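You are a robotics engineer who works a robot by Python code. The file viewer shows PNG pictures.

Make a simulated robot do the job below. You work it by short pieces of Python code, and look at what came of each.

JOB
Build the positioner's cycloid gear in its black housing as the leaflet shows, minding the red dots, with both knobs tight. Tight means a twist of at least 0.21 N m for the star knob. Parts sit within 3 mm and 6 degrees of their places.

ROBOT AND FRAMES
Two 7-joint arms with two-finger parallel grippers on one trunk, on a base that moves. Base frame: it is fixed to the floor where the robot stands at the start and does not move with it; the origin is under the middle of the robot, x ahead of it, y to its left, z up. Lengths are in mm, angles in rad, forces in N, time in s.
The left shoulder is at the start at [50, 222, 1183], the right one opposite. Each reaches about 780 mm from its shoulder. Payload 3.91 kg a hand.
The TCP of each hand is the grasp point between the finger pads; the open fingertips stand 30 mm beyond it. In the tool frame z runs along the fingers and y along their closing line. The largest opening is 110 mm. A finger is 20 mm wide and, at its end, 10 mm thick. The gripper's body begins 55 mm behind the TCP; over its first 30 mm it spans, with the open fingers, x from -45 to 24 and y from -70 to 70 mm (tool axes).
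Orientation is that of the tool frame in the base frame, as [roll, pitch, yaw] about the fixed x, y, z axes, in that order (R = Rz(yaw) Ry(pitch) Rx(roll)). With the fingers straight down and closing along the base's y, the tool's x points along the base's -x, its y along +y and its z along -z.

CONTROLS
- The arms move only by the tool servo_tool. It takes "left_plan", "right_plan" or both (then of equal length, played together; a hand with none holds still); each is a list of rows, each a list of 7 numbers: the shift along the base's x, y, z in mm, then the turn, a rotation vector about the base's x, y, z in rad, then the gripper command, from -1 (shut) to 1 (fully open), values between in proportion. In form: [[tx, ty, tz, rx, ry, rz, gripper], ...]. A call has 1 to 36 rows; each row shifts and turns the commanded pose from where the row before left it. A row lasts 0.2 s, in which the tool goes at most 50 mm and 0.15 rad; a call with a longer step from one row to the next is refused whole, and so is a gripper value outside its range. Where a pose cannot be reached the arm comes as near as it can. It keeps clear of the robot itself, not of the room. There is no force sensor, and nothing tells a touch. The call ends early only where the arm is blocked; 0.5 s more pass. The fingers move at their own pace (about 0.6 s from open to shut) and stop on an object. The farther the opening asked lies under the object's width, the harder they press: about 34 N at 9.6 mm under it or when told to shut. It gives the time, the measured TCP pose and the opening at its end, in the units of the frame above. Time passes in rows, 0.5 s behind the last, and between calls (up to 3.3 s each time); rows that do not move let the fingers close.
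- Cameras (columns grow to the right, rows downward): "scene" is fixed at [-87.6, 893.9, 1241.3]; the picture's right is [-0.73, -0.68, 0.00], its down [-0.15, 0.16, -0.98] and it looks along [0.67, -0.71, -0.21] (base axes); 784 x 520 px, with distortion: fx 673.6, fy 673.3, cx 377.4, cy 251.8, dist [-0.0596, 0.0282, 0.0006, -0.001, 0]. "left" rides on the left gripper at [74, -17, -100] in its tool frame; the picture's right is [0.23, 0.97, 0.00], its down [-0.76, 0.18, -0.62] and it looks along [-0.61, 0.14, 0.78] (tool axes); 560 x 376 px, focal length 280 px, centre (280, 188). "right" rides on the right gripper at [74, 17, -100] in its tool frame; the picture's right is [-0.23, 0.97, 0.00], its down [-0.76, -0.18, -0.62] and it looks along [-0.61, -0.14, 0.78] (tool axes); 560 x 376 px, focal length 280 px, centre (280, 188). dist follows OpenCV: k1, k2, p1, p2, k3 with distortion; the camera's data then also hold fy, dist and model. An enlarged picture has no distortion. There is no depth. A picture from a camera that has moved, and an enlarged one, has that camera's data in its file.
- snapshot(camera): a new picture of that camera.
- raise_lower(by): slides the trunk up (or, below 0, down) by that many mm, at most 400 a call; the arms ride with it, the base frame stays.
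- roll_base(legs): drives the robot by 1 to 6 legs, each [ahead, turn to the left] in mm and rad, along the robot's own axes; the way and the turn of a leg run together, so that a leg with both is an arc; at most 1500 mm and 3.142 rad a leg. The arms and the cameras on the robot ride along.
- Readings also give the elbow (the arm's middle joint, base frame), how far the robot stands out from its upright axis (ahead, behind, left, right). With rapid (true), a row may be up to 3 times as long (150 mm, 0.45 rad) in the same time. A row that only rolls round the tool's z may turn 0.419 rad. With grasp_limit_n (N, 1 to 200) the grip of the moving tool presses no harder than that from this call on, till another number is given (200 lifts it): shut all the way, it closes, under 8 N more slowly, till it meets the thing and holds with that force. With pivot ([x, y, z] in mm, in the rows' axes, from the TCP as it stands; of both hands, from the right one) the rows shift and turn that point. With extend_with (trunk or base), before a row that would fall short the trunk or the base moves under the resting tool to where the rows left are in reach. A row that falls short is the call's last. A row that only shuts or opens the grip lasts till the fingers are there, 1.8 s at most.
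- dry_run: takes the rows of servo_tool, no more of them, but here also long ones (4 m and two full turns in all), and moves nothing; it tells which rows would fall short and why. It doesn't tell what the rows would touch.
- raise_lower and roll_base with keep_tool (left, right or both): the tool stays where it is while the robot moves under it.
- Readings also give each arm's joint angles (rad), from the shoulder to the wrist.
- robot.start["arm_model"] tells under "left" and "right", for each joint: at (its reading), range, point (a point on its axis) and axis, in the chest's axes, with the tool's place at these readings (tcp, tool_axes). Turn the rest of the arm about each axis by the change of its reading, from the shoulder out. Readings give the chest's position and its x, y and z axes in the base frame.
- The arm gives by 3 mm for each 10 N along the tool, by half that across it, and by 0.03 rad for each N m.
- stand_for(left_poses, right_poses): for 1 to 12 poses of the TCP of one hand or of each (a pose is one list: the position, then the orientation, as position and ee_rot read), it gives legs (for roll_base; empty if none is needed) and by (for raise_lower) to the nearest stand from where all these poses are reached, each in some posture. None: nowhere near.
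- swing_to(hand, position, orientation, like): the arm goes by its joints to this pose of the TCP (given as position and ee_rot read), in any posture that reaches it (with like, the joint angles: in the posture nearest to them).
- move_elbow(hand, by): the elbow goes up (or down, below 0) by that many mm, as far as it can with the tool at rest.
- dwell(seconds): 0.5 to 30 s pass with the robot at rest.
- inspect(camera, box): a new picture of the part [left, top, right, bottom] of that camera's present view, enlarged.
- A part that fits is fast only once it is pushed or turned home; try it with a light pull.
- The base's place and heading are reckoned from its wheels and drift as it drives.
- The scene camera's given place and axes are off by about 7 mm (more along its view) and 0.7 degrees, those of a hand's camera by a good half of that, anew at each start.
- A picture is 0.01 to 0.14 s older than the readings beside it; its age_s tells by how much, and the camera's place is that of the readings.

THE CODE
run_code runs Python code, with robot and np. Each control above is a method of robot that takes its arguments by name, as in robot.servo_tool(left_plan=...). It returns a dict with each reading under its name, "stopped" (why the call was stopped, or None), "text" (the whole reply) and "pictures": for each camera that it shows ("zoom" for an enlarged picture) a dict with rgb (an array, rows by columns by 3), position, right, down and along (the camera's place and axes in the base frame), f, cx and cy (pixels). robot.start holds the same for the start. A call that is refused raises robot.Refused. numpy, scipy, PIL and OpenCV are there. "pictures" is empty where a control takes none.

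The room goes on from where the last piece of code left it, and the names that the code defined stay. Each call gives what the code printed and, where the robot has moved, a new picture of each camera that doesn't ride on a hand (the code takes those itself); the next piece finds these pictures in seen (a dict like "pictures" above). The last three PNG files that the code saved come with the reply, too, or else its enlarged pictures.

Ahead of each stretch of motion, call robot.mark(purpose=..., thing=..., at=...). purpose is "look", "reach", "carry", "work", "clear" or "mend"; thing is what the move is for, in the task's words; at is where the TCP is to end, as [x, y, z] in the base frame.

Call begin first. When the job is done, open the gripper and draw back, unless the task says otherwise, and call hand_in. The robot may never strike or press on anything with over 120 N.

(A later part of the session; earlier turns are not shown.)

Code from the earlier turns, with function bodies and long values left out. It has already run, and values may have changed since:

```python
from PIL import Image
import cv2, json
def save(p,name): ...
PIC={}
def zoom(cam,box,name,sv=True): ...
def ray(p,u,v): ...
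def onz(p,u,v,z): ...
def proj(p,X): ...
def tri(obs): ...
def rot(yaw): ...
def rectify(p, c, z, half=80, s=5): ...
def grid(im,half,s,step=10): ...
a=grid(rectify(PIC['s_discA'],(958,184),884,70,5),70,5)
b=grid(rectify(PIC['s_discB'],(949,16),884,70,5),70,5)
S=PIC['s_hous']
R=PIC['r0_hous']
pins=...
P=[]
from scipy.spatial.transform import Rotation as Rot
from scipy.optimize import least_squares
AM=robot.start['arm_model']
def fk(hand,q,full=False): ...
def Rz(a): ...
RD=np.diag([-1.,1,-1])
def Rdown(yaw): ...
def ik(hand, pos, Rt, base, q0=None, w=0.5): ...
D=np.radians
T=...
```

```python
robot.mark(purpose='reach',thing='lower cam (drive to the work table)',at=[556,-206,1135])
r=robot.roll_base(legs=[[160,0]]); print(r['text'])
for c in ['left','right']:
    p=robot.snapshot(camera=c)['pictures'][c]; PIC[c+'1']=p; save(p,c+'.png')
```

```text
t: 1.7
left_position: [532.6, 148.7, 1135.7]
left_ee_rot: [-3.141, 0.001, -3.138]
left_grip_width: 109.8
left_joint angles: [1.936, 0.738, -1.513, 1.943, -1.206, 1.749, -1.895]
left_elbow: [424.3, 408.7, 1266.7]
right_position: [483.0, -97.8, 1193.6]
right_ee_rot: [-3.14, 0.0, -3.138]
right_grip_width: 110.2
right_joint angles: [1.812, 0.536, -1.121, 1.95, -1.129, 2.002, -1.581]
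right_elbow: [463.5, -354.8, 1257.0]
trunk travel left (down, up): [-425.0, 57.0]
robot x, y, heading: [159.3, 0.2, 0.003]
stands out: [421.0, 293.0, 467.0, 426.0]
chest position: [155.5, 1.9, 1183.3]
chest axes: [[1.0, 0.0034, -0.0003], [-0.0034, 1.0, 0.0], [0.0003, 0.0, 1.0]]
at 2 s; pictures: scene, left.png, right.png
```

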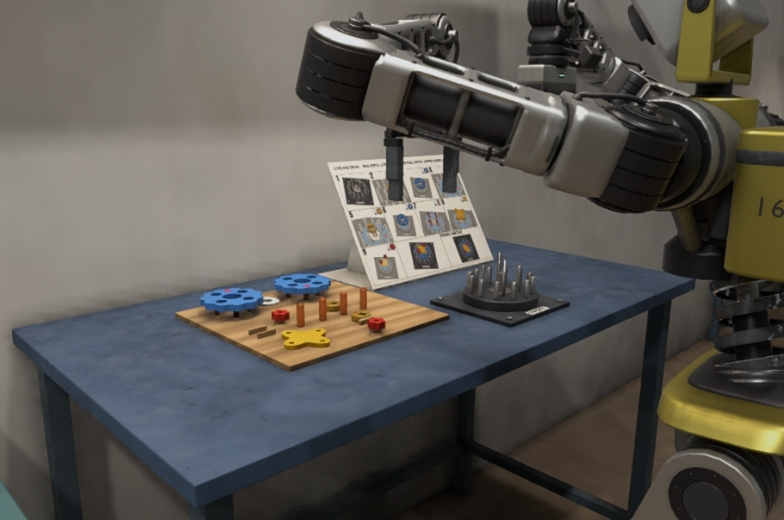

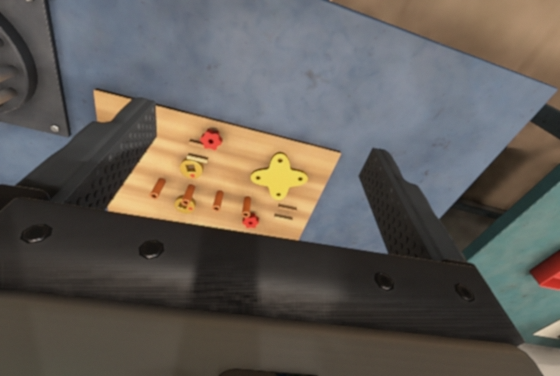

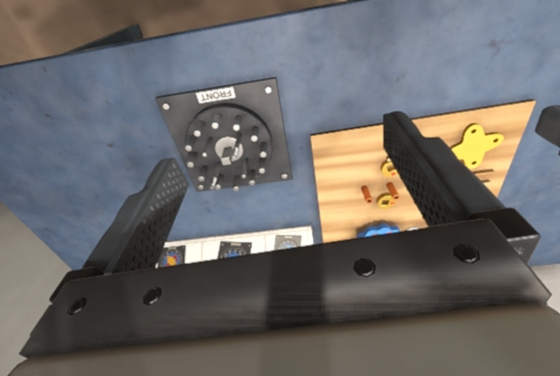

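```python
zoom('left',[140,115,310,229],'l1_parts')
zoom('right',[150,70,330,191],'r1_hous')
zoom('right',[335,165,435,232],'r1_parts',False)
zoom('left',[165,125,258,187],'l1_a',False)
zoom('left',[140,168,233,230],'l1_b',False)
zoom('left',[232,145,325,207],'l1_c',False)
zoom('left',[205,175,298,237],'l1_d',False)
im=np.vstack([np.hstack([PIC['l1_a']['rgb'],PIC['l1_c']['rgb']]),np.hstack([PIC['l1_b']['rgb'],PIC['l1_d']['rgb']])])
Image.fromarray(im.astype(np.uint8)).save('quad.png')
```

```text
at 2 s; pictures: l1_parts.png, r1_hous.png, quad.png
```

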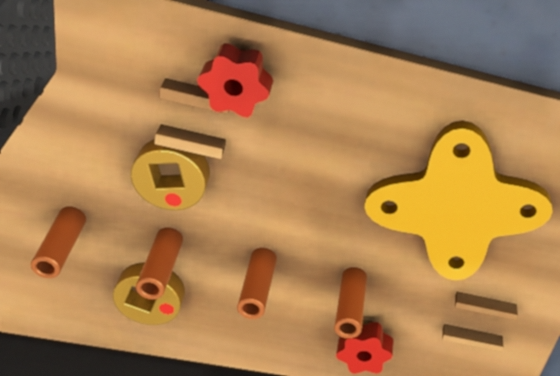

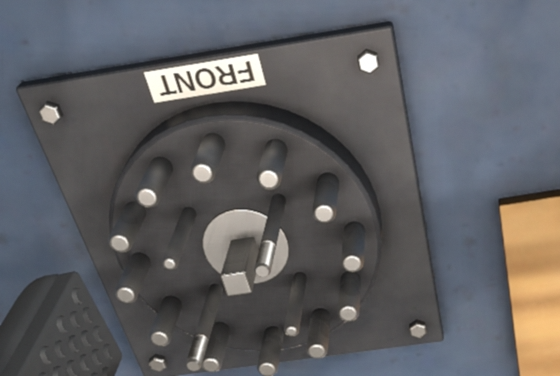

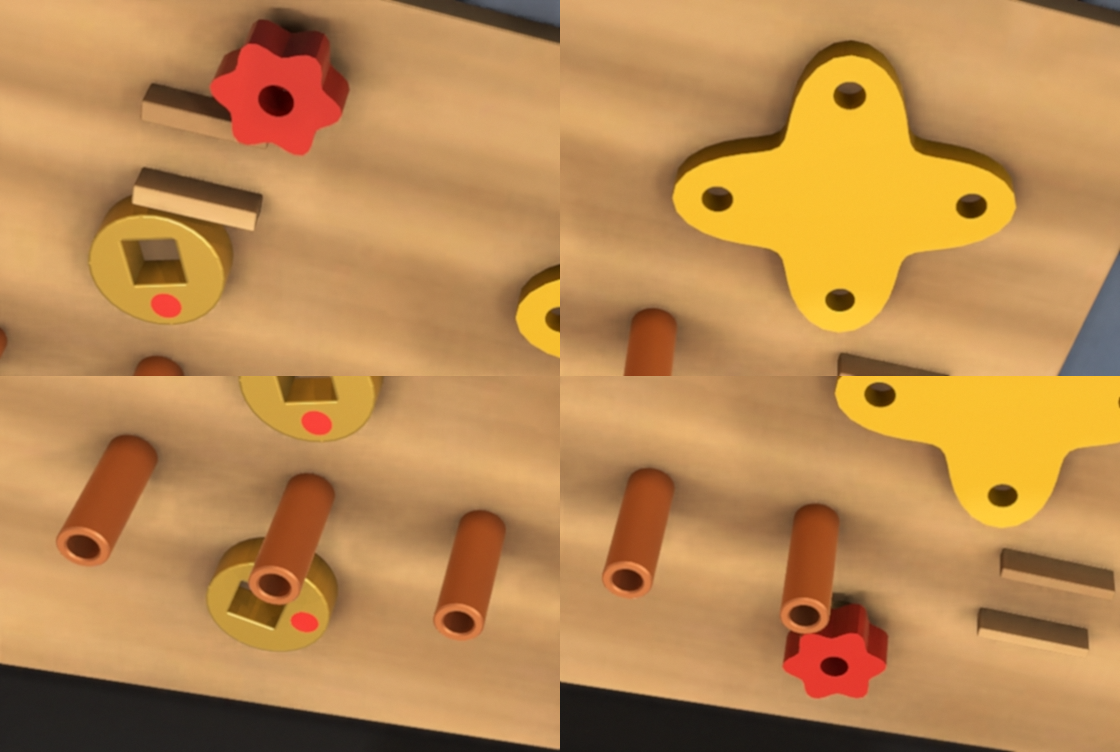

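```python
r=robot.roll_base(legs=[[78,-0.87]]); print(r['text']); ST=r
for c in ['left','right']:
    p=robot.snapshot(camera=c)['pictures'][c]; PIC[c+'2']=p; save(p,c+'.png')
```

```text
t: 4.7
left_position: [569.5, -238.3, 1135.8]
left_ee_rot: [-3.142, 0.001, 2.232]
left_grip_width: 109.8
left_joint angles: [1.934, 0.737, -1.513, 1.941, -1.208, 1.749, -1.895]
left_elbow: [709.8, 8.6, 1266.3]
right_position: [343.2, -350.0, 1192.5]
right_ee_rot: [3.141, -0.001, 2.231]
right_grip_width: 110.2
right_joint angles: [1.812, 0.538, -1.121, 1.951, -1.129, 2.002, -1.581]
right_elbow: [125.1, -492.5, 1252.4]
trunk travel left (down, up): [-425.0, 57.0]
robot x, y, heading: [225.2, -31.8, -0.914]
stands out: [421.0, 293.0, 467.0, 426.0]
chest position: [221.9, -31.5, 1183.7]
chest axes: [[0.6127, -0.7903, -0.0001], [0.7903, 0.6127, 0.0001], [0.0, -0.0001, 1.0]]
at 5 s; pictures: scene, left.png, right.png
```

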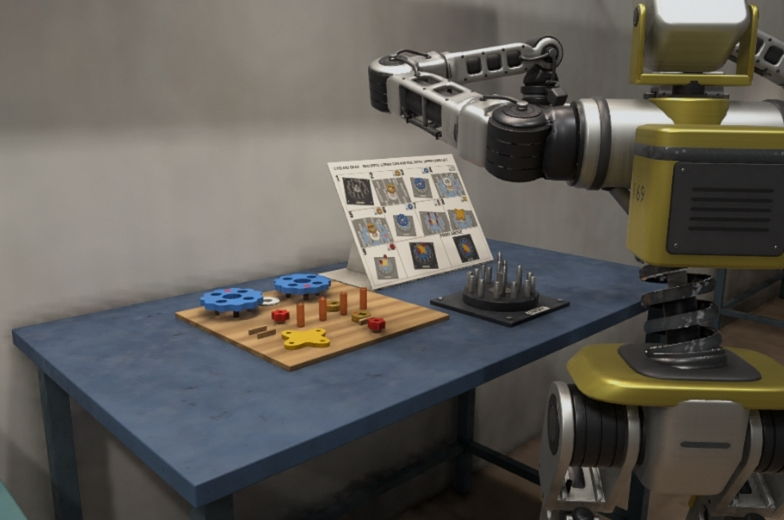

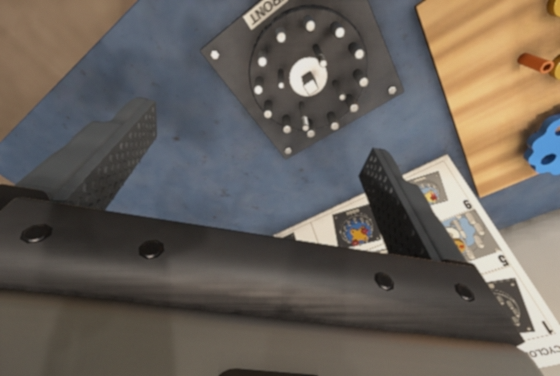

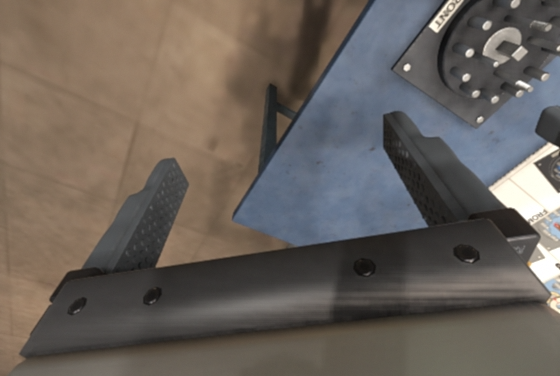

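```python
zoom('left',[215,5,415,139],'l2_hous')
zoom('left',[262,45,355,107],'l2_h6')
zoom('right',[430,10,560,110],'r2_hous')
for k in ['l2_hous','r2_hous']: print({a:b for a,b in PIC[k].items() if a!='rgb'},PIC[k]['rgb'].shape)
```

```text
{'position': array([ 510.6, -191. , 1236.1]), 'right': array([6.306e-01, 7.761e-01, 2.000e-04]), 'down': array([ 0.6064, -0.4928,  0.6241]), 'along': array([ 0.4845, -0.3934, -0.7814]), 'f': 782.8, 'cx': 182.0, 'cy': 512.8, 'age_s': 0.036} (376, 560, 3)
{'position': array([ 311.3, -281. , 1293.4]), 'right': array([9.09e-01, 4.17e-01, 9.00e-04]), 'down': array([ 0.3254, -0.7108,  0.6236]), 'along': array([ 0.2607, -0.5666, -0.7817]), 'f': 1051.2, 'cx': -492.8, 'cy': 669.3, 'age_s': 0.028} (376, 560, 3)
at 5 s; pictures: l2_hous.png, l2_h6.png, r2_hous.png
```

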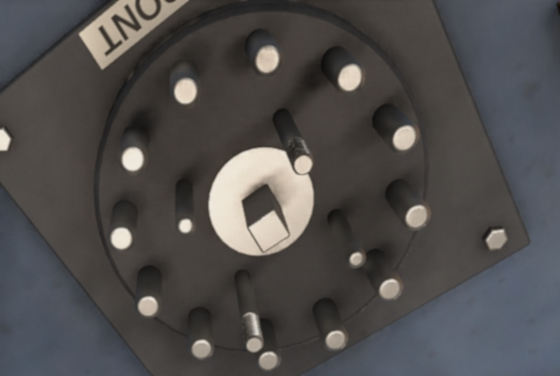

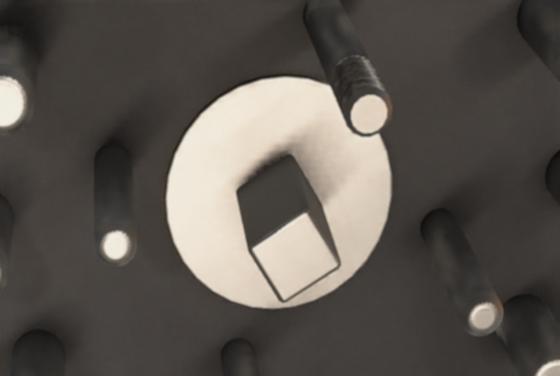

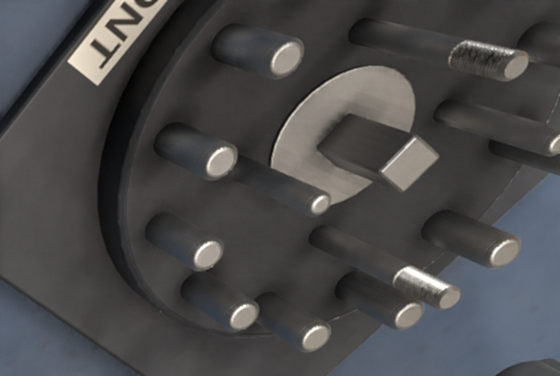

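```python
zoom('left',[90,85,183,147],'lf_a',False)
zoom('left',[345,135,438,197],'lf_b',False)
zoom('left',[20,90,200,211],'lf_c',False)
zoom('left',[330,135,530,269],'lf_d',False)
def mosaic(names,fn,cols=2,ims=None):
    ims=ims or [np.asarray(PIC[n]['rgb']).astype(np.uint8) for n in names]
    h=max(i.shape[0] for i in ims);w=max(i.shape[1] for i in ims)
    rows=(len(ims)+cols-1)//cols;M=np.zeros((rows*h,cols*w,3),np.uint8)
    for k,i in enumerate(ims): M[(k//cols)*h:(k//cols)*h+i.shape[0],(k%cols)*w:(k%cols)*w+i.shape[1]]=i
    Image.fromarray(M).save(fn)
def pose(r,hand='left'):
    return np.array(r[hand+'_position'],float),Rot.from_euler('xyz',r[hand+'_ee_rot']).as_matrix()
tp,tR=pose(ST)
p=PIC['lf_a']; print(tR.T@(p['position']-tp), tR.T@p['right'],tR.T@p['down'],tR.T@p['along'])
print(repr(ST['left_position']),repr(ST['left_ee_rot']),repr(p['position']),repr(p['right']))
ims=[]
for n in ['lf_a','lf_b','lf_c','lf_d']:
    p=PIC[n];im=np.clip(np.asarray(p['rgb'])*1.8,0,255).astype(np.uint8)
    for x in (-10,10):
        for y in (-64.9,-54.9,54.9,64.9):
            u,v=proj(p,tp+tR@[x,y,30]); cv2.circle(im,(int(u),int(v)),2,(255,0,0),-1)
    ims.append(im)
mosaic(None,'quad.png',ims=ims)
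```

```text
[  73.39992569  -17.40076949 -100.38054657] [ 2.25308619e-01  9.74281086e-01 -2.84389043e-05] [-0.76193834  0.17624496 -0.62326663] [-0.6072263   0.14050077  0.78206491]
[569.5, -238.3, 1135.8] [-3.142, 0.001, 2.232] array([ 510.6, -191. , 1236.1]) array([6.306e-01, 7.761e-01, 2.000e-04])
at 5 s; pictures: quad.png
```

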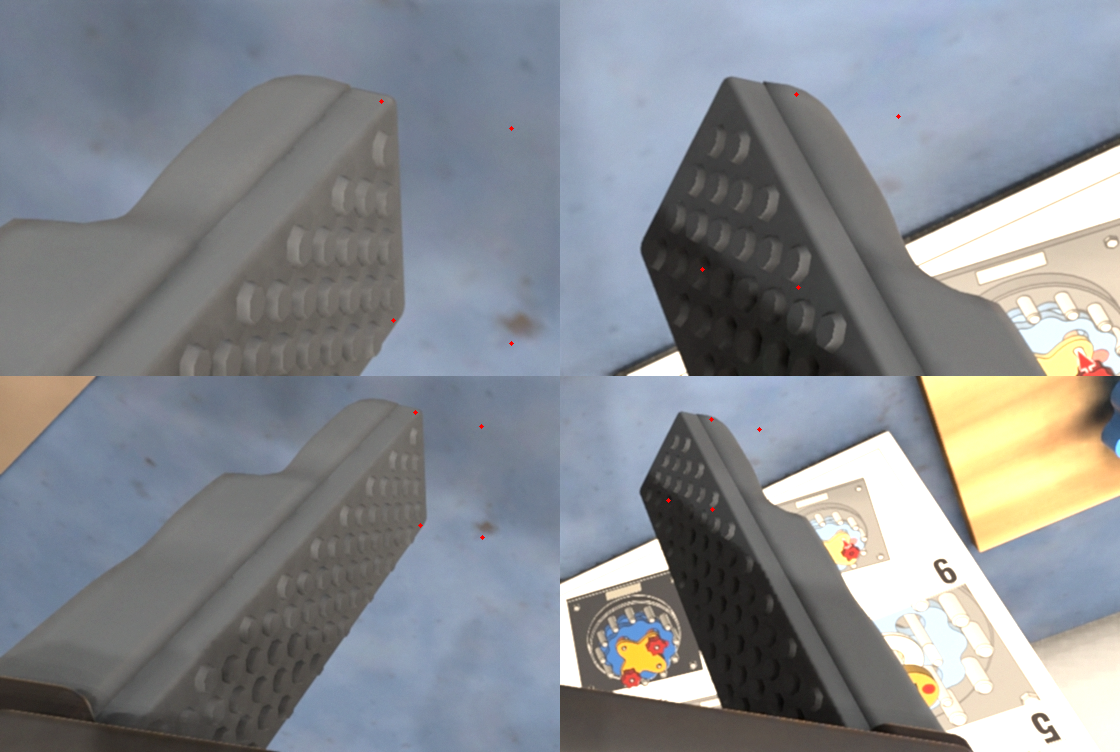

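```python
def camR(p): return np.array([p['right'],p['down'],p['along']],float).T
def ortho(M):
    U,_,V=np.linalg.svd(M);return U@V
def corr(p,c):
    # c: 3 shift (camera axes, mm), 3 rot (camera axes, rad)
    R0=ortho(camR(p));R1=R0@Rot.from_rotvec(c[3:6]).as_matrix()
    q=dict(p);q['position']=np.array(p['position'],float)+R0@c[:3];q['right'],q['down'],q['along']=R1.T
    return q
fobs=[('lf_a',(10,-54.9,30),(398,99)),('lf_a',(-10,-54.9,30),(405,309)),('lf_b',(10,54.9,30),(167,75)),('lf_b',(-10,54.9,30),(79,247))]
def f(c):
    o=[]
    for n,X,uv in fobs: o+=list((proj(corr(PIC[n],c),tp+tR@np.array(X))-uv)/3)
    return np.r_[o,c[:3]/4,c[3:]/0.005]
s=least_squares(f,np.zeros(6));print(s.x.round(4),s.fun.round(1))
print('in tool',tR.T@ortho(camR(PIC['lf_a']))@s.x[:3])
def centroid(p,uv,rad,thr=0.5):
    g=np.asarray(p['rgb']).astype(float).mean(2);u,v=uv
    for it in range(3):
        jj,ii=np.meshgrid(np.arange(g.shape[1]),np.arange(g.shape[0]));m=(jj+0.5-u)**2+(ii+0.5-v)**2<rad**2
        lo,hi=np.percentile(g[m],[5,90]);w=np.clip((g-lo)/(hi-lo+1e-6),0,1);w=np.clip((w-0.25)/0.3,0,1)*m
        u,v=((jj+0.5)*w).sum()/w.sum(),((ii+0.5)*w).sum()/w.sum()
    return np.array([u,v])
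L=PIC['l2_hous']
for uv in [(185,90),(266,60),(349,77),(403,137),(415,215),(390,288),(336,339),(268,360),(202,348),(148,305),(121,237),(132,158),(303,164),(357,259),(254,344),(185,226)]:
    c=centroid(L,uv,15 if uv not in [(303,164),(254,344),(357,259),(185,226)] else 10);X=onz(corr(L,s.x),*c,911);print(uv,c.round(1),X.round(1))
```

```text
[ 7.2424e+00  1.1812e+00  3.7746e+00 -3.0000e-03  1.3000e-03 -1.3000e-03] [-0.1 -2.1  0.9  2.4  0.1 -1.3 -0.8  1.3  1.8  0.3  0.9 -0.6  0.3 -0.3]
in tool [-1.5598781   7.79444735  2.21549209]
(185, 90) [185.6  91.2] [ 565.1 -223.9  911. ]
(266, 60) [267.7  59.4] [ 575.7 -194.4  911. ]
(349, 77) [350.2  77.7] [ 599.5 -174.3  911. ]
(403, 137) [404.6 137.9] [ 630.2 -168.8  911. ]
(415, 215) [417.  216.5] [ 659.6 -179.4  911. ]
(390, 288) [390.4 289.3] [ 680.  -203.2  911. ]
(336, 339) [336.1 340. ] [ 685.6 -234.1  911. ]
(268, 360) [268.5 360.4] [ 674.8 -263.5  911. ]
(202, 348) [201.7 348.9] [ 651.1 -283.7  911. ]
(148, 305) [148.1 306.1] [ 620.2 -289.3  911. ]
(121, 237) [121.3 238.4] [ 590.7 -278.6  911. ]
(132, 158) [132.8 159.2] [ 570.6 -254.6  911. ]
(303, 164) [303.3 165.2] [ 614.1 -204.4  911. ]
(357, 259) [356.5 259.1] [ 659.3 -207.7  911. ]
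(254, 344) [254.7 344. ] [ 664.2 -263.6  911. ]
(185, 226) [185.6 225.9] [ 603.5 -254.8  911. ]
at 5 s; pictures: none, as the robot has not moved
```

```python
from scipy.spatial.transform import Slerp
CL=s.x.copy()   # left camera correction (first guess)
CMD=dict(p=tp.copy(),R=Rdown(2.232-np.pi),g=110.0)
LOG=[]
def gcmd(mm): return float(np.clip(mm/55.0-1,-1,1))
def make_rows(wps,vmax=42,wmax=0.14,acc=14,blend=25,vend=None):
    # wps: list of (pos, R or yaw_deg, grip_mm or None). Smooth path through rounded corners.
    P=[CMD['p']];Rs=[CMD['R']];G=[CMD['g']]
    for w in wps:
        P.append(np.array(w[0],float));Rs.append(Rdown(np.radians(w[1])) if np.isscalar(w[1]) else np.array(w[1]));G.append(G[-1] if len(w)<3 or w[2] is None else w[2])
    K=vmax/wmax
    rv=[np.zeros(3)]
    for a,b in zip(Rs[:-1],Rs[1:]): rv.append(rv[-1]+Rot.from_matrix(b@a.T).as_rotvec())
    Q=np.array([np.r_[p,K*r,g] for p,r,g in zip(P,rv,G)])
    dist=lambda d: max(np.linalg.norm(d[:3]),np.linalg.norm(d[3:6]))
    pts=[Q[0]]
    for i in range(1,len(Q)-1):
        la,lb=dist(Q[i]-Q[i-1]),dist(Q[i+1]-Q[i]);ba=min(blend,la*0.5);bb=min(blend,lb*0.5)
        a=Q[i]+(Q[i-1]-Q[i])*ba/max(la,1e-9);b=Q[i]+(Q[i+1]-Q[i])*bb/max(lb,1e-9)
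        for t in np.linspace(0,1,9): pts.append((1-t)**2*a+2*t*(1-t)*Q[i]+t*t*b)
    pts.append(Q[-1]);pts=np.array(pts)
    S=np.r_[0,np.cumsum([dist(d)+1e-9 for d in np.diff(pts,axis=0)])];Ltot=S[-1]
    for n in range(1,200):
        v=np.minimum(np.minimum(acc*(np.arange(n)+1),(vend or acc)*(n-np.arange(n))),vmax).astype(float)
        if v.sum()>=Ltot: break
    ss=np.cumsum(v)*Ltot/v.sum()
    X=np.array([[np.interp(s_,S,pts[:,k]) for k in range(7)] for s_ in np.r_[0,ss]])
    rows=[];Rc=CMD['R']
    for k,(a,b) in enumerate(zip(X[:-1],X[1:])):
        dr=(b[3:6]-a[3:6])/K
        if k==len(X)-2: dr=Rot.from_matrix(Rs[-1]@Rc.T).as_rotvec()
        Rc=Rot.from_rotvec(dr).as_matrix()@Rc
        rows.append([float(x) for x in np.r_[b[:3]-a[:3],dr]]+[gcmd(b[6])])
    return rows
def play(rows,**kw):
    global ST
    for i in range(0,len(rows),36):
        ch=rows[i:i+36]
        r=robot.servo_tool(left_plan=ch,**kw);ST=r
        for x in ch:
            CMD['p']=CMD['p']+np.array(x[:3]);CMD['R']=Rot.from_rotvec(x[3:6]).as_matrix()@CMD['R']
        CMD['g']=55*(ch[-1][6]+1)
        if r['stopped']: print('STOPPED',r['stopped'],r['text']);break
    report();return r
def yawof(R): return np.degrees(np.arctan2(-R[1,0],-R[0,0]))
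def report():
    p,R=pose(ST);e=Rot.from_matrix(R@CMD['R'].T).as_rotvec()
    LOG.append((ST['t'],CMD['p'].copy(),CMD['R'].copy(),p,R))
    print('t',ST['t'],'cmd',CMD['p'].round(2),'yaw',round(yawof(CMD['R']),2),'meas-cmd',(p-CMD['p']).round(2),'rot mrad',(e*1000).round(1),'grip',ST['left_grip_width'],'q',ST['left_joint angles'],'chest',ST['chest position'])
def go(wps,glim=None,**kw):
    rows=make_rows(wps,**kw)
    return play(rows,**({} if glim is None else dict(grasp_limit_n=glim)))
def snap(cam,name):
    p=robot.snapshot(camera=cam)['pictures'][cam];PIC[name]=p;save(p,name+'.png');return p
rows=make_rows([((742,48,985),15,58),((742,48,945),15,58)],blend=60)
print(len(rows));print(robot.dry_run(left_plan=rows)['text'])
robot.mark(purpose='reach',thing='lower cam',at=[742,48,945])
play(rows); print(ST['text'])
snap('left','l3')
```

```text
12
every row is in reach
t 7.7 cmd [742.  48. 945.] yaw 15.0 meas-cmd [ 0.1  0.3 -1.4] rot mrad [ 5.7 -3.7 -4.2] grip 57.9 q [1.688, 1.901, -1.841, 2.142, -1.695, 1.459, -1.717] chest [222.0, -31.4, 1183.6]
t: 7.7
left_position: [742.1, 48.3, 943.6]
left_ee_rot: [3.137, 0.005, -2.884]
left_grip_width: 57.9
left_joint angles: [1.688, 1.901, -1.841, 2.142, -1.695, 1.459, -1.717]
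left_elbow: [609.7, 304.2, 1169.8]
right_position: [343.1, -349.9, 1192.5]
right_ee_rot: [3.141, -0.001, 2.231]
right_grip_width: 110.2
right_joint angles: [1.805, 0.534, -1.112, 1.951, -1.133, 2.009, -1.578]
right_elbow: [128.0, -491.0, 1251.1]
left joints allow a turn about the tool's z of: [1.222, -4.712]
trunk travel left (down, up): [-425.0, 57.0]
robot x, y, heading: [225.2, -31.8, -0.914]
stands out: [380.0, 293.0, 567.0, 426.0]
chest position: [222.0, -31.4, 1183.6]
chest axes: [[0.6125, -0.7904, 0.0], [0.7904, 0.6125, 0.0], [0.0, 0.0, 1.0]]
at 8 s; pictures: scene, l3.png
```

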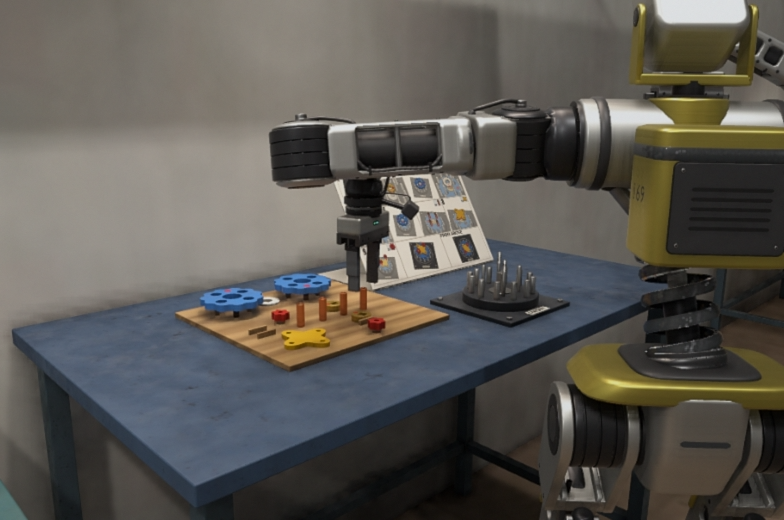

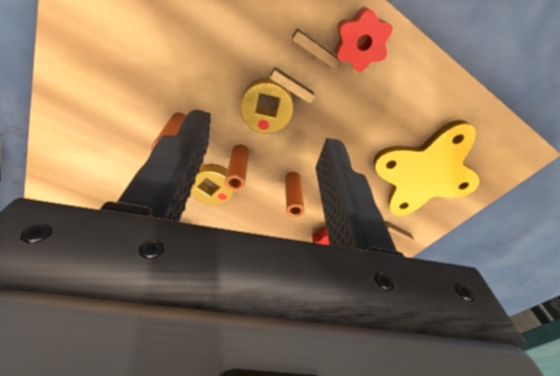

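```python
POSE={}
def zl(box,name,cam='left'):
    p=zoom(cam,box,name,False);POSE[name]=pose(ST);return p
def zc(cam,u,v,name,k=6):
    W,H=(784,520) if cam=='scene' else (560,376)
    w,h=W/k,H/k;l=int(np.clip(u-w/2,0,W-w-1));t=int(np.clip(v-h/2,0,H-h-1))
    return zl([l,t,l+int(np.ceil(w)),t+int(np.ceil(h))],name,cam)
for n in ['lf_a','lf_b','l2_hous','l2_h6']: POSE[n]=(tp,tR)
zc('left',267,105,'l3_cam');zc('left',362,42,'l3_knob');zc('left',205,130,'l3_fa');zc('left',335,160,'l3_fb')
mosaic(['l3_cam','l3_knob','l3_fa','l3_fb'],'quad.png')
zc('left',428,168,'l3_star',3.6);zc('left',250,185,'l3_sl',4.5)
mosaic(['l3_star','l3_sl'],'q2.png')
zc('scene',360,295,'s3');save(PIC['s3'],'s3.png')
```

```text
at 8 s; pictures: quad.png, q2.png, s3.png
```

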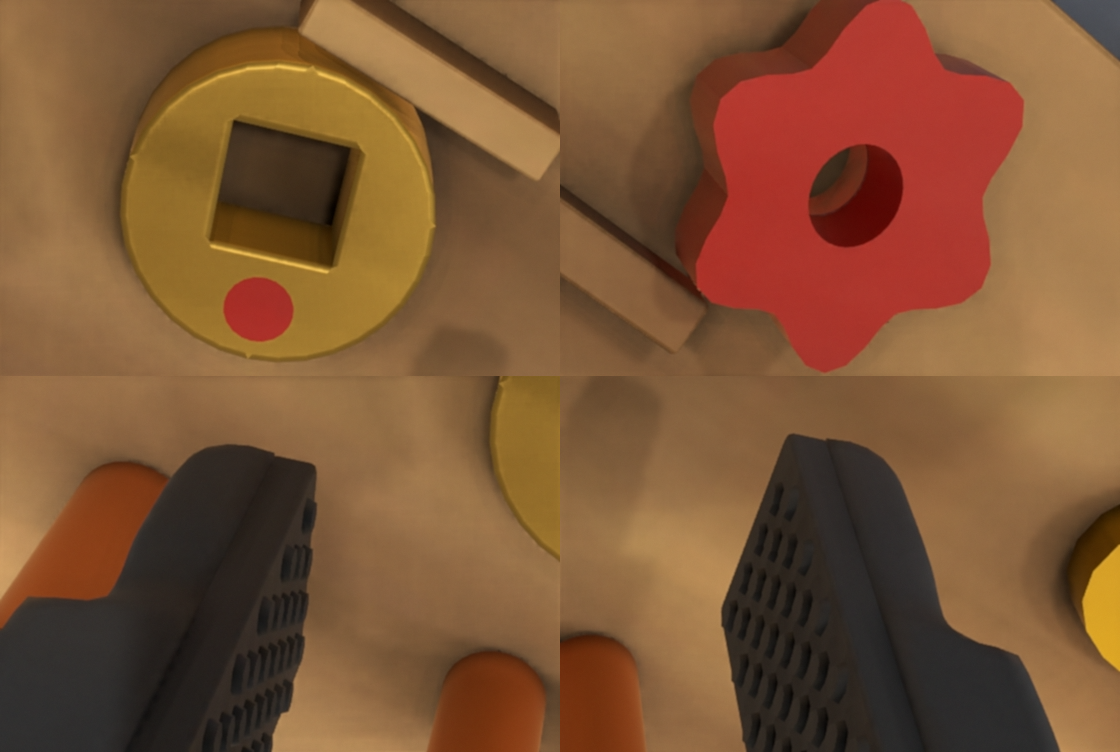

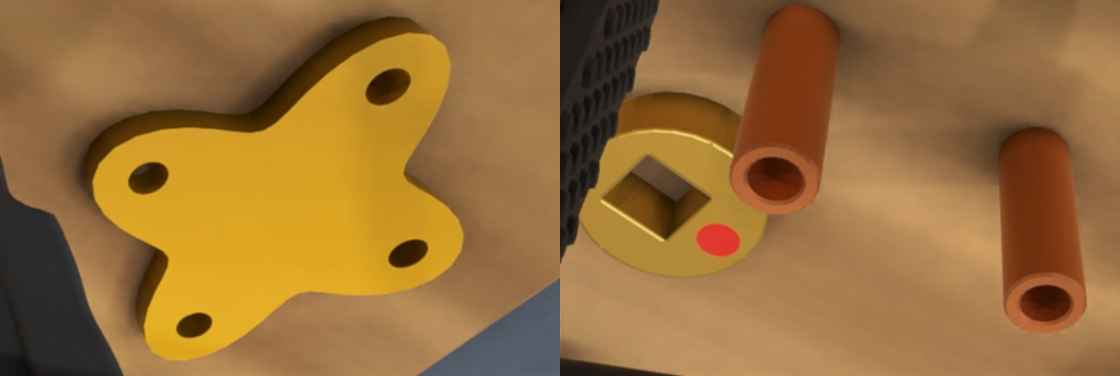

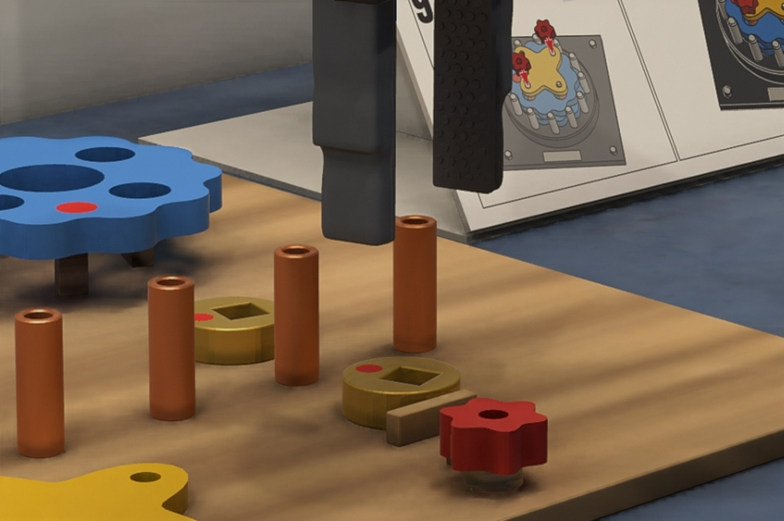

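```python
def dcent(p,uv,rad,mode):
    a=np.asarray(p['rgb']).astype(float)
    if mode=='dark': g=-a.mean(2)
    elif mode=='red': g=a[...,0]-a[...,1]*1.3
    else: g=a.mean(2)
    u,v=uv;rx,ry=(rad,rad) if np.isscalar(rad) else rad
    jj,ii=np.meshgrid(np.arange(g.shape[1])+.5,np.arange(g.shape[0])+.5)
    for it in range(3):
        rr=((jj-u)/rx)**2+((ii-v)/ry)**2;m=rr<1
        bg=np.median(g[m&(rr>0.8)]);fg=np.median(g[rr<0.15])
        w=np.clip(((g-bg)/(fg-bg+1e-9)-0.3)/0.3,0,1)*m
        u,v=(jj*w).sum()/w.sum(),(ii*w).sum()/w.sum()
    return np.array([u,v])
OBS=[]  # (pic, landmark, uv, sigma)
def ob(n,l,uv,sg=1.5,rad=None,mode='dark'):
    if rad is not None:
        c=dcent(PIC[n],uv,rad,mode)
        if np.linalg.norm(c-uv)>4: print('big shift',n,l,uv,c.round(1))
        uv=c
    OBS.append((n,l,np.array(uv,float),sg))
ob('s_mid','knob1',(579,297),1,(24,9));ob('s_mid','dot1',(432,243),1,(22,8),'red')
for l,uv in dict(sl1=(39,179),sl2=(196,140),sl3=(346,102),sl4=(487,67)).items(): ob('s_mid',l,uv)
for l,uv in dict(stA=(383,233),stB=(594,218),stC=(624,289),stD=(404,305),knob2=(324,85)).items(): ob('s_star',l,uv,1,(26,9))
ob('l3_cam','dot1',(258,309),1,42,'red');ob('l3_knob','knob1',(296,195),1.5);ob('l3_sl','sl3',(216,178));ob('l3_sl','sl2',(486,302));ob('l3_sl','dot2',(158,240),1,27,'red')
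for l,uv in dict(stB=(148,177),stC=(388,86),stD=(408,253),stA=(194,325)).items(): ob('l3_star',l,uv,1,30)
ob('l1_a','knob1',(276,101),1,26);ob('l1_a','dot1',(166,306),1,20,'red')
for l,uv in dict(stC=(289,95),stB=(157,198),stD=(411,206),stA=(280,300)).items(): ob('l1_c',l,uv,1,23)
for l,uv in dict(sl4=(83,169),sl3=(274,207),sl2=(458,244)).items(): ob('l1_b',l,uv)
ob('l1_b','dot2',(304,246),1,19,'red');ob('l1_d','sl2',(68,202));ob('l1_d','sl1',(246,238));ob('l1_d','knob2',(274,290),1,20)
ob('r0_parts','knob1',(399,152));ob('r0_parts','dot1',(335,255));ob('l0_parts','knob1',(158,128));ob('l0_parts','stC',(359,164))
for k,uv in zip([6,5,4,3,2,1,0,11,10,9,8,7],[(185,90),(266,60),(349,77),(403,137),(415,215),(390,288),(336,339),(268,360),(202,348),(148,305),(121,237),(132,158)]): ob('l2_hous',('ring',k),centroid(L,uv,15),0.7)
for k,uv in zip([1,0,3,2],[(303,164),(357,259),(254,344),(185,226)]): ob('l2_hous',('in',k),centroid(L,uv,10),0.8)
ob('l2_h6',('in',1),(369,113),1.5);ob('l2_h6',('in',0),(484,316),1.5);ob('l2_h6',('in',2),(116,245),1.5)
for k,uv in zip([5,6,7,8,4,3,2,1,0,11],[(489,264),(584,250),(625,226),(603,198),(370,263),(260,245),(189,220),(178,191),(224,169),(313,157)]): ob('s_hous',('ring',k),uv,1.5)
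for k,uv in zip([1,3,2,0],[(423,110),(386,52),(529,148),(273,146)]): ob('s_hous',('in',k),uv,1.5)
for k,uv in zip([6,7,8,9,10,11,0],[(286,57),(220,160),(207,253),(243,316),(315,335),(408,315),(504,250)]): ob('r2_hous',('ring',k),uv,1.5)
for k,uv in zip([1,2,3],[(516,64),(319,204),(448,297)]): ob('r2_hous',('in',k),uv,1.5)
for k,uv in zip([5,6,7,8,4,3,2,1,0,9,10],[(312,181),(253,177),(202,194),(173,228),(360,206),(383,243),(377,281),(346,309),(299,323),(175,267),(203,300)]): ob('r0_hous',('ring',k),uv,1.5)
for k,uv in zip([1,3,2,0],[(309,268),(240,338),(221,253),(327,302)]): ob('r0_hous',('in',k),uv,1.5)
for k,uv in zip([6,5,4,3,2,1,0,7,8,9,10],[(202,172),(269,178),(324,213),(352,263),(348,312),(317,350),(267,369),(148,197),(120,242),(126,294),(160,339)]): ob('r1_hous',('ring',k),uv,1.5)
for k,uv in zip([2,0,1],[(169,264),(291,331),(263,271)]): ob('r1_hous',('in',k),uv,1.5)
# shaft top corners
for k,uv in zip([1,0,3,2],[(307,211),(340,264),(284,303),(251,251)]): ob('l2_h6',('sh',k),uv,1.5)
for k,uv in zip([1,0,3,2],[(420,137),(440,157),(403,194),(381,172)]): ob('r2_hous',('sh',k),uv,2)
for n,X,uv in fobs: ob(n,('tool',X),uv,3)
w=57.9/2
ob('l3_fa',('tool',(10,-w,30)),(317,88),3);ob('l3_fb',('tool',(10,w,30)),(231,56),3);ob('l3_fb',('tool',(-10,w,30)),(161,236),3)
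ob('s3',('tool',(-10,-w,30)),(433,187),2);ob('s3',('tool',(10,-w,30)),(491,194),2)
def vkey(n):
    if n.startswith('lf'): return 'l2'
    return n.split('_')[0]
def BA(x0=None,verbose=True):
    global H,LM,CAM,VN,BAx
    lms=sorted({o[1] for o in OBS if isinstance(o[1],str)})
    views=sorted({vkey(o[0]) for o in OBS if o[0][0]!='s'})
    hp0=dict(x=625,y=-229,phi=-0.08,R=60,r=35,zr=911,zp=929,zs=949,zh=916,h=6,fx=10,fg=0)
    hk=list(hp0)
    def init(l):
        if 'LM' in globals() and l in LM: return LM[l]
        oo=[(PIC[n],*uv) for n,l2,uv,_ in OBS if l2==l];return tri(oo)[0] if len(oo)>1 else onz(*oo[0],865)
    x=np.r_[np.zeros(18),np.zeros(6),list(hp0.values()),np.concatenate([init(l) for l in lms]),np.zeros(6*len(views))]
    x[:6]=CL
    def unpack(x):
        cam=dict(l=x[:6],r=x[6:12],s=x[12:18]);stn={'0':x[18:21],'1':x[21:24]};h=dict(zip(hk,x[24:24+len(hk)]));i=24+len(hk)
        lm={l:x[i+3*k:i+3*k+3] for k,l in enumerate(lms)};i+=3*len(lms)
        vn={v:x[i+6*k:i+6*k+6] for k,v in enumerate(views)}
        return cam,stn,h,lm,vn
    def f(x,det=False):
        cam,stn,h,lm,vn=unpack(x);out=[];cache={}
        for n,l,uv,sg in OBS:
            tool=(not isinstance(l,str)) and l[0]=='tool'
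            key=(n,tool)
            if key not in cache:
                q=corr(PIC[n],cam[n[0]])
                if n[0]!='s' and not tool:
                    q=corr(q,vn[vkey(n)])
                    st=vkey(n)[1:]
                    if st in stn:
                        B=Rz(stn[st][2]);q['position']=B@q['position']+[stn[st][0],stn[st][1],0]
                        for a in ('right','down','along'): q[a]=B@q[a]
                cache[key]=q
            q=cache[key]
            if isinstance(l,str): X=lm[l]
            elif tool:
                t=np.array(l[1],float);t[0]*=h['fx']/10;t[1]+=np.sign(t[1])*h['fg']
                if n[0]=='s': X=POSE[n][0]+POSE[n][1]@t
                else:
                    Rc=ortho(camR(PIC[n]));Rt=Rc@RTC.T;X=PIC[n]['position']+Rt@(t-PTC)
            else: X=hpt(h,l)
            out.append((proj(q,X)-uv)/sg)
        if det: return out
        pr=[cam['l'][:3]/5,cam['l'][3:]/0.006,cam['r'][:3]/5,cam['r'][3:]/0.006,cam['s'][:3]/20,cam['s'][3:]/0.025]
        for v in stn.values(): pr.append(v/[15,15,0.03])
        for v in vn.values(): pr.append(v/[.4,.4,.4,.0012,.0012,.0012])
        pr.append([(h['fx']-10)/0.3,h['fg']/0.5])
        return np.r_[np.concatenate(out),np.concatenate(pr)]
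    s=least_squares(f,x,loss='soft_l1',x_scale='jac');CAM,stn,H,LM,VN=unpack(s.x)
    if verbose:
        print('cost',s.cost.round(1),'n',len(OBS));print({k:v.round(4) for k,v in CAM.items()});print({k:v.round(4) for k,v in stn.items()})
        print({k:round(v,4 if k=='phi' else 2) for k,v in H.items()});print({k:v.round(1) for k,v in LM.items()})
        for o,e in zip(OBS,f(s.x,True)):
            if np.linalg.norm(e)>2.2: print('res',o[0],o[1],(e*o[3]).round(1))
def hpt(h,l):
    if l[0]=='ring': a=h['phi']+l[1]*np.pi/6;r=h['R'];z=h['zr']
    elif l[0]=='in': a=h['phi']+np.pi/4+l[1]*np.pi/2;r=h['r'];z=h['zs'] if l[1]%2 else h['zp']
    elif l[0]=='sh': a=h['phi']+np.pi/4+l[1]*np.pi/2;r=h['h']*2**.5;z=h['zh']
    return np.array([h['x']+r*np.cos(a),h['y']+r*np.sin(a),z])
# nominal camera in the tool frame, averaged over the pictures so far
ps=[];Rs=[]
for n in ['lf_a','l3_cam']:
    a,b=POSE[n];ps.append(b.T@(PIC[n]['position']-a));Rs.append(b.T@ortho(camR(PIC[n])))
print(ps,[r.round(4) for r in Rs]);PTC=np.array([74.,-17,-100]);RTC=ortho(sum(Rs))
BA()
```

```text
[array([  73.39992569,  -17.40076949, -100.38054657]), array([ 74.78052017, -16.0074265 , -99.84971757])] [array([[ 0.2253, -0.7619, -0.6072],
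       [ 0.9743,  0.1762,  0.1405],
       [-0.    , -0.6232,  0.782 ]]), array([[ 2.291e-01, -7.612e-01, -6.067e-01],
       [ 9.734e-01,  1.796e-01,  1.422e-01],
       [ 7.000e-04, -6.232e-01,  7.821e-01]])]
cost 23.8 n 126
{'l': array([ 5.7856e+00,  2.3211e+00,  1.6468e+00, -2.1000e-03,  6.4000e-03,
        3.0000e-04]), 'r': array([-2.1170e-01, -3.5540e-01, -3.0091e+00, -1.5000e-03,  5.1000e-03,
       -3.7000e-03]), 's': array([-2.05544e+01,  1.84190e+00,  1.77486e+01, -1.60000e-03,
        1.59000e-02, -6.00000e-04])}
{'0': array([-2.8635,  5.3599, -0.0197]), '1': array([-0.9521,  3.8423, -0.0202])}
{'x': np.float64(627.73), 'y': np.float64(-229.25), 'phi': np.float64(-0.0829), 'R': np.float64(62.12), 'r': np.float64(35.59), 'zr': np.float64(904.44), 'zp': np.float64(922.25), 'zs': np.float64(941.63), 'zh': np.float64(909.48), 'h': np.float64(6.33), 'fx': np.float64(9.72), 'fg': np.float64(0.88)}
{'dot1': array([757.2,  52.8, 862.4]), 'dot2': array([833.4,  51.2, 862.5]), 'knob1': array([681.7,  79.2, 871. ]), 'knob2': array([837.9, 162.2, 871.4]), 'sl1': array([797.5, 149.6, 892.3]), 'sl2': array([794.8,  99.2, 891.8]), 'sl3': array([791.2,  49.3, 892.2]), 'sl4': array([ 7.880e+02, -4.000e-01,  8.922e+02]), 'stA': array([770.8, 200.5, 858.2]), 'stB': array([742.2, 159.2, 858.1]), 'stC': array([701. , 187.9, 858. ]), 'stD': array([729.6, 229.2, 858.1])}
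at 8 s; pictures: none, as the robot has not moved
```

```python
def cp(n,vn=True):
    q=corr(PIC[n],CAM[n[0]])
    if vn and n[0]!='s' and vkey(n) in VN: q=corr(q,VN[vkey(n)])
    return q
def toolpose(n,vn=False):
    p=PIC[n]
    Rt=ortho(camR(p))@RTC.T;return p['position']-Rt@PTC,Rt
a,b=toolpose('l3_cam');print('tool from cam',a-CMD['p'],Rot.from_matrix(b@CMD['R'].T).as_rotvec()*1000)
q=cp('l3_cam',False)
sq=np.array([onz(q,*uv,862.4) for uv in [(232,119),(363,148),(334,271),(208,245)]]);print(sq.round(2),sq.mean(0))
print('sides',np.linalg.norm(np.roll(sq,-1,0)-sq,axis=1),[round(np.degrees(np.arctan2(d[1],d[0])),1) for d in np.roll(sq,-1,0)-sq])
def circ(P):
    P=np.array(P)[:,:2];A=np.c_[2*P,np.ones(len(P))];s=np.linalg.lstsq(A,(P**2).sum(1),rcond=None)[0];return s[:2],np.sqrt(s[2]+s[0]**2+s[1]**2)
c,r_=circ([onz(q,*uv,861.9) for uv in [(122,205),(160,310),(248,357),(280,361),(380,320),(434,222),(314,66),(200,80),(400,125)]]);print('circle',c,r_)
dot=onz(q,258,309,862.4);print('dot',dot,np.degrees(np.arctan2(*(dot[:2]-sq.mean(0)[:2])[::-1])))
for uv in [(300,30),(540,181)]:
    X=onz(q,*uv,860);print('rail',X.round(1),(Rdown(D(15)).T@(X-[*c,0])).round(1))
print(robot.snapshot(camera='left').keys())
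```

```text
tool from cam [-0.96262856  1.15637554 -1.55321449] [ 5.38090519 -3.77869567 -2.2859526 ]
[[737.78  40.27 862.4 ]
 [733.89  54.46 862.4 ]
 [748.31  58.41 862.4 ]
 [752.28  44.14 862.4 ]] [743.06297422  49.32144504 862.4       ]
sides [14.71707001 14.95563849 14.81756216 15.00738088] [np.float64(105.3), np.float64(15.3), np.float64(-74.5), np.float64(-165.1)]
circle [746.05966262  49.80332839] 17.770864318089156
dot [756.77446738  52.72944067 862.4       ] 13.958040698308832
rail [726.5  42.8 860. ] [  20.7   -1.7 -860. ]
rail [728.6  74.5 860. ] [  10.5   28.4 -860. ]
dict_keys(['stopped', 'text', 'taken', 'pictures'])
at 8 s; pictures: none, as the robot has not moved
```

```python
tgt=CMD['p']+[5.0+2.9,0.65+0.8,882.7-943.45]
robot.mark(purpose='reach',thing='lower cam',at=list(tgt))
go([(tgt+[0,0,28],15,50),(tgt,15,48)],vmax=25,acc=10,vend=6,blend=15)
zc('left',268,140,'l4_a',3);zc('scene',360,315,'s4');mosaic(['l4_a','s4'],'quad.png')
a,b=toolpose('l4_a');print('tool from cam',a-CMD['p'],Rot.from_matrix(b@CMD['R'].T).as_rotvec()*1000)
```

```text
t 9.1 cmd [749.9   49.45 884.25] yaw 15.0 meas-cmd [ 0.8  -2.35 -0.55] rot mrad [ 5.2 -1.7 -4.2] grip 48.2 q [1.67, 1.824, -2.051, 2.046, -1.782, 1.246, -1.709] chest [223.2, -31.4, 1183.9]
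tool from cam [ 0.68137429 -3.06126758 -1.36963776] [ 3.84641171 -3.61368289 -3.98820906]
at 9 s; pictures: scene, quad.png
```

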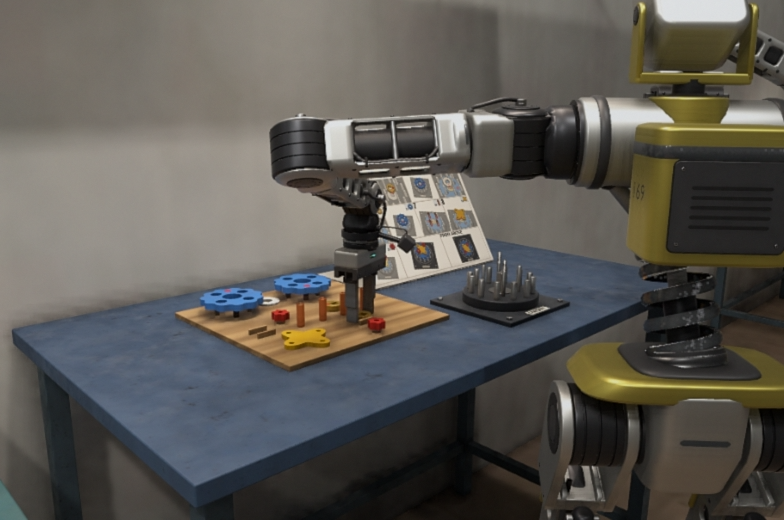

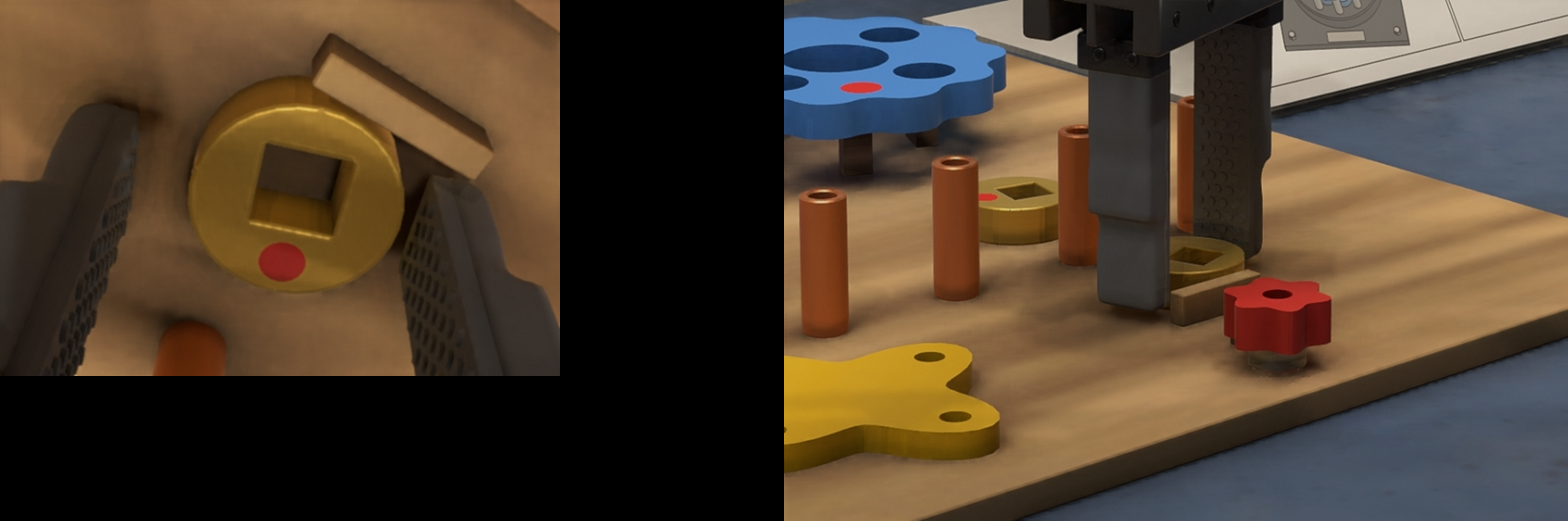

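```python
q=cp('l4_a',False);a,b=toolpose('l4_a')
sq=np.array([onz(q,*uv,862.4) for uv in [(264,143),(355,161),(334,240),(247,220)]]);print(sq.round(2),sq.mean(0))
print('sides',np.linalg.norm(np.roll(sq,-1,0)-sq,axis=1))
print('hole in tool',b.T@(sq.mean(0)-a))
for uv in [(313,82),(474,181)]:
    X=onz(q,*uv,860);print('rail',X.round(1),(b.T@(X-a)).round(1))
def intool(n,uv,z):
    a,b=toolpose(n);o,d=ray(cp(n,False),*uv);o=b.T@(o-a);d=b.T@d;return o+d*(z-o[2])/d[2]
print(intool('l4_a',(139,110),30),intool('l4_a',(431,176),30))
zc('left',268,140,'l4_b',3)
a,b=toolpose('l4_b');print('tool from cam',a-CMD['p'],Rot.from_matrix(b@CMD['R'].T).as_rotvec()*1000)
print(np.abs(PIC['l4_b']['rgb'].astype(float)-PIC['l4_a']['rgb']).mean())
print(ST['text'])
```

```text
[[738.65  38.41 862.4 ]
 [734.67  52.56 862.4 ]
 [749.26  56.77 862.4 ]
 [752.6   42.   862.4 ]] [743.79502207  47.43671289 862.4       ]
sides [14.70050367 15.17920685 15.14553164 14.40458651]
hole in tool [ 6.38658395  2.68653444 20.4595248 ]
rail [727.2  41.  860. ] [24.1  0.7 22.8]
rail [729.7  72.5 860. ] [13.7 30.5 22.9]
[ 10.06393799 -25.41848466  30.        ] [ 9.49833455 25.23001761 30.        ]
tool from cam [ 0.68137429 -3.06126758 -1.36963776] [ 3.84641171 -3.61368289 -3.98820906]
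3.9755129179331306
t: 9.1
left_position: [750.7, 47.1, 883.7]
left_ee_rot: [3.137, 0.003, -2.884]
left_grip_width: 48.2
left_joint angles: [1.67, 1.824, -2.051, 2.046, -1.782, 1.246, -1.709]
left_elbow: [627.2, 289.9, 1170.6]
right_position: [343.2, -349.9, 1192.5]
right_ee_rot: [3.141, -0.001, 2.231]
right_grip_width: 110.2
right_joint angles: [1.801, 0.536, -1.114, 1.955, -1.136, 2.005, -1.578]
right_elbow: [125.9, -489.3, 1254.5]
left joints allow a turn about the tool's z of: [1.222, -4.712]
trunk travel left (down, up): [-425.0, 57.0]
robot x, y, heading: [225.2, -31.8, -0.914]
stands out: [380.0, 293.0, 573.0, 426.0]
chest position: [223.2, -31.4, 1183.9]
chest axes: [[0.6125, -0.7904, 0.0], [0.7904, 0.6125, 0.0], [0.0, 0.0, 1.0]]
at 9 s; pictures: 065_zoom.png
```

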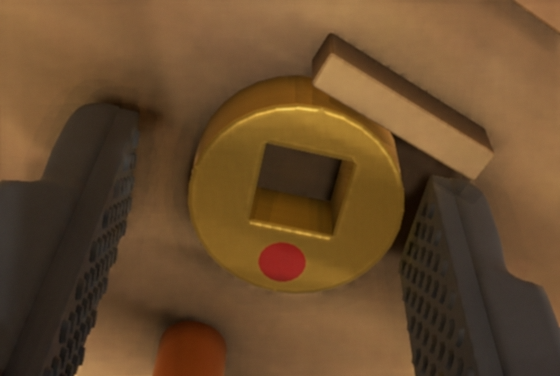

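```python
def grip(mm,shift=(0,0,0),n=1,**kw):
    rows=[]
    if np.any(shift): rows.append([*map(float,shift),0,0,0,gcmd(CMD['g'])])
    rows+=[[0,0,0,0,0,0,gcmd(mm)]]*n
    return play(rows,**kw)
grip(0,shift=CMD['R']@[0,1.8,0])
zc('left',268,140,'l5_a',3);save(PIC['l5_a'],'a.png')
```

```text
t 10.0 cmd [749.43  51.19 884.25] yaw 15.0 meas-cmd [ 0.17 -0.39 -0.05] rot mrad [ 5.7 -3.7 -4.2] grip 34.8 q [1.667, 1.831, -2.049, 2.047, -1.782, 1.248, -1.714] chest [223.1, -31.4, 1183.9]
at 10 s; pictures: scene, a.png
```

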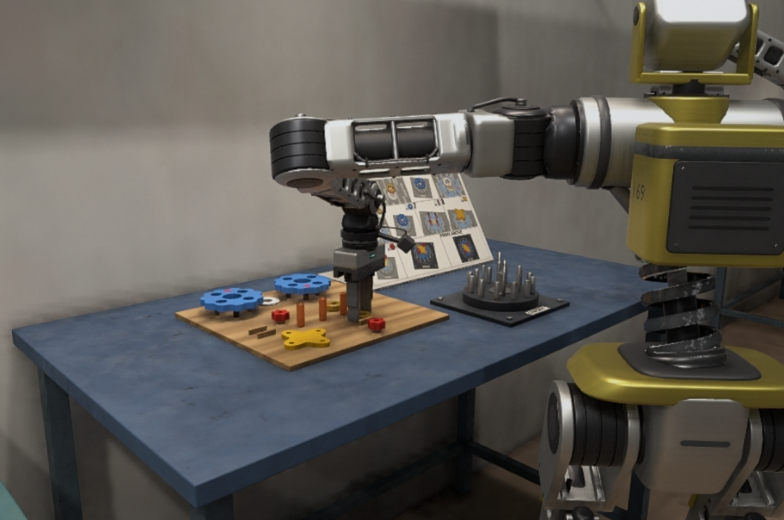

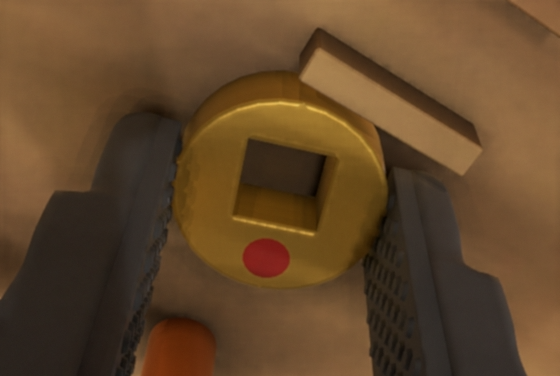

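```python
p0=CMD['p'].copy();tgt=np.array([627.2,-235.6,985])
rows=make_rows([(p0+[0,0,75],15),((690,-90,1010),-45),(tgt+[0,0,18],-94.7),(tgt,-94.7)],blend=45)
print(len(rows),robot.dry_run(left_plan=rows)['text'])
robot.mark(purpose='carry',thing='lower cam',at=list(tgt))
play(rows)
snap('left','l6')
zc('left',275,130,'l6_a',2.2);zc('scene',500,262,'s6',5);mosaic(['l6_a','s6'],'quad.png')
```

```text
18 every row is in reach
t 14.0 cmd [ 627.2 -235.6  985. ] yaw -94.7 meas-cmd [ 0.4  0.3 -2.2] rot mrad [-3.7  3.9 -1.8] grip 34.8 q [1.66, 0.873, -1.723, 1.955, -1.546, 1.468, -2.808] chest [223.8, -31.7, 1185.9]
at 14 s; pictures: scene, l6.png, quad.png
```

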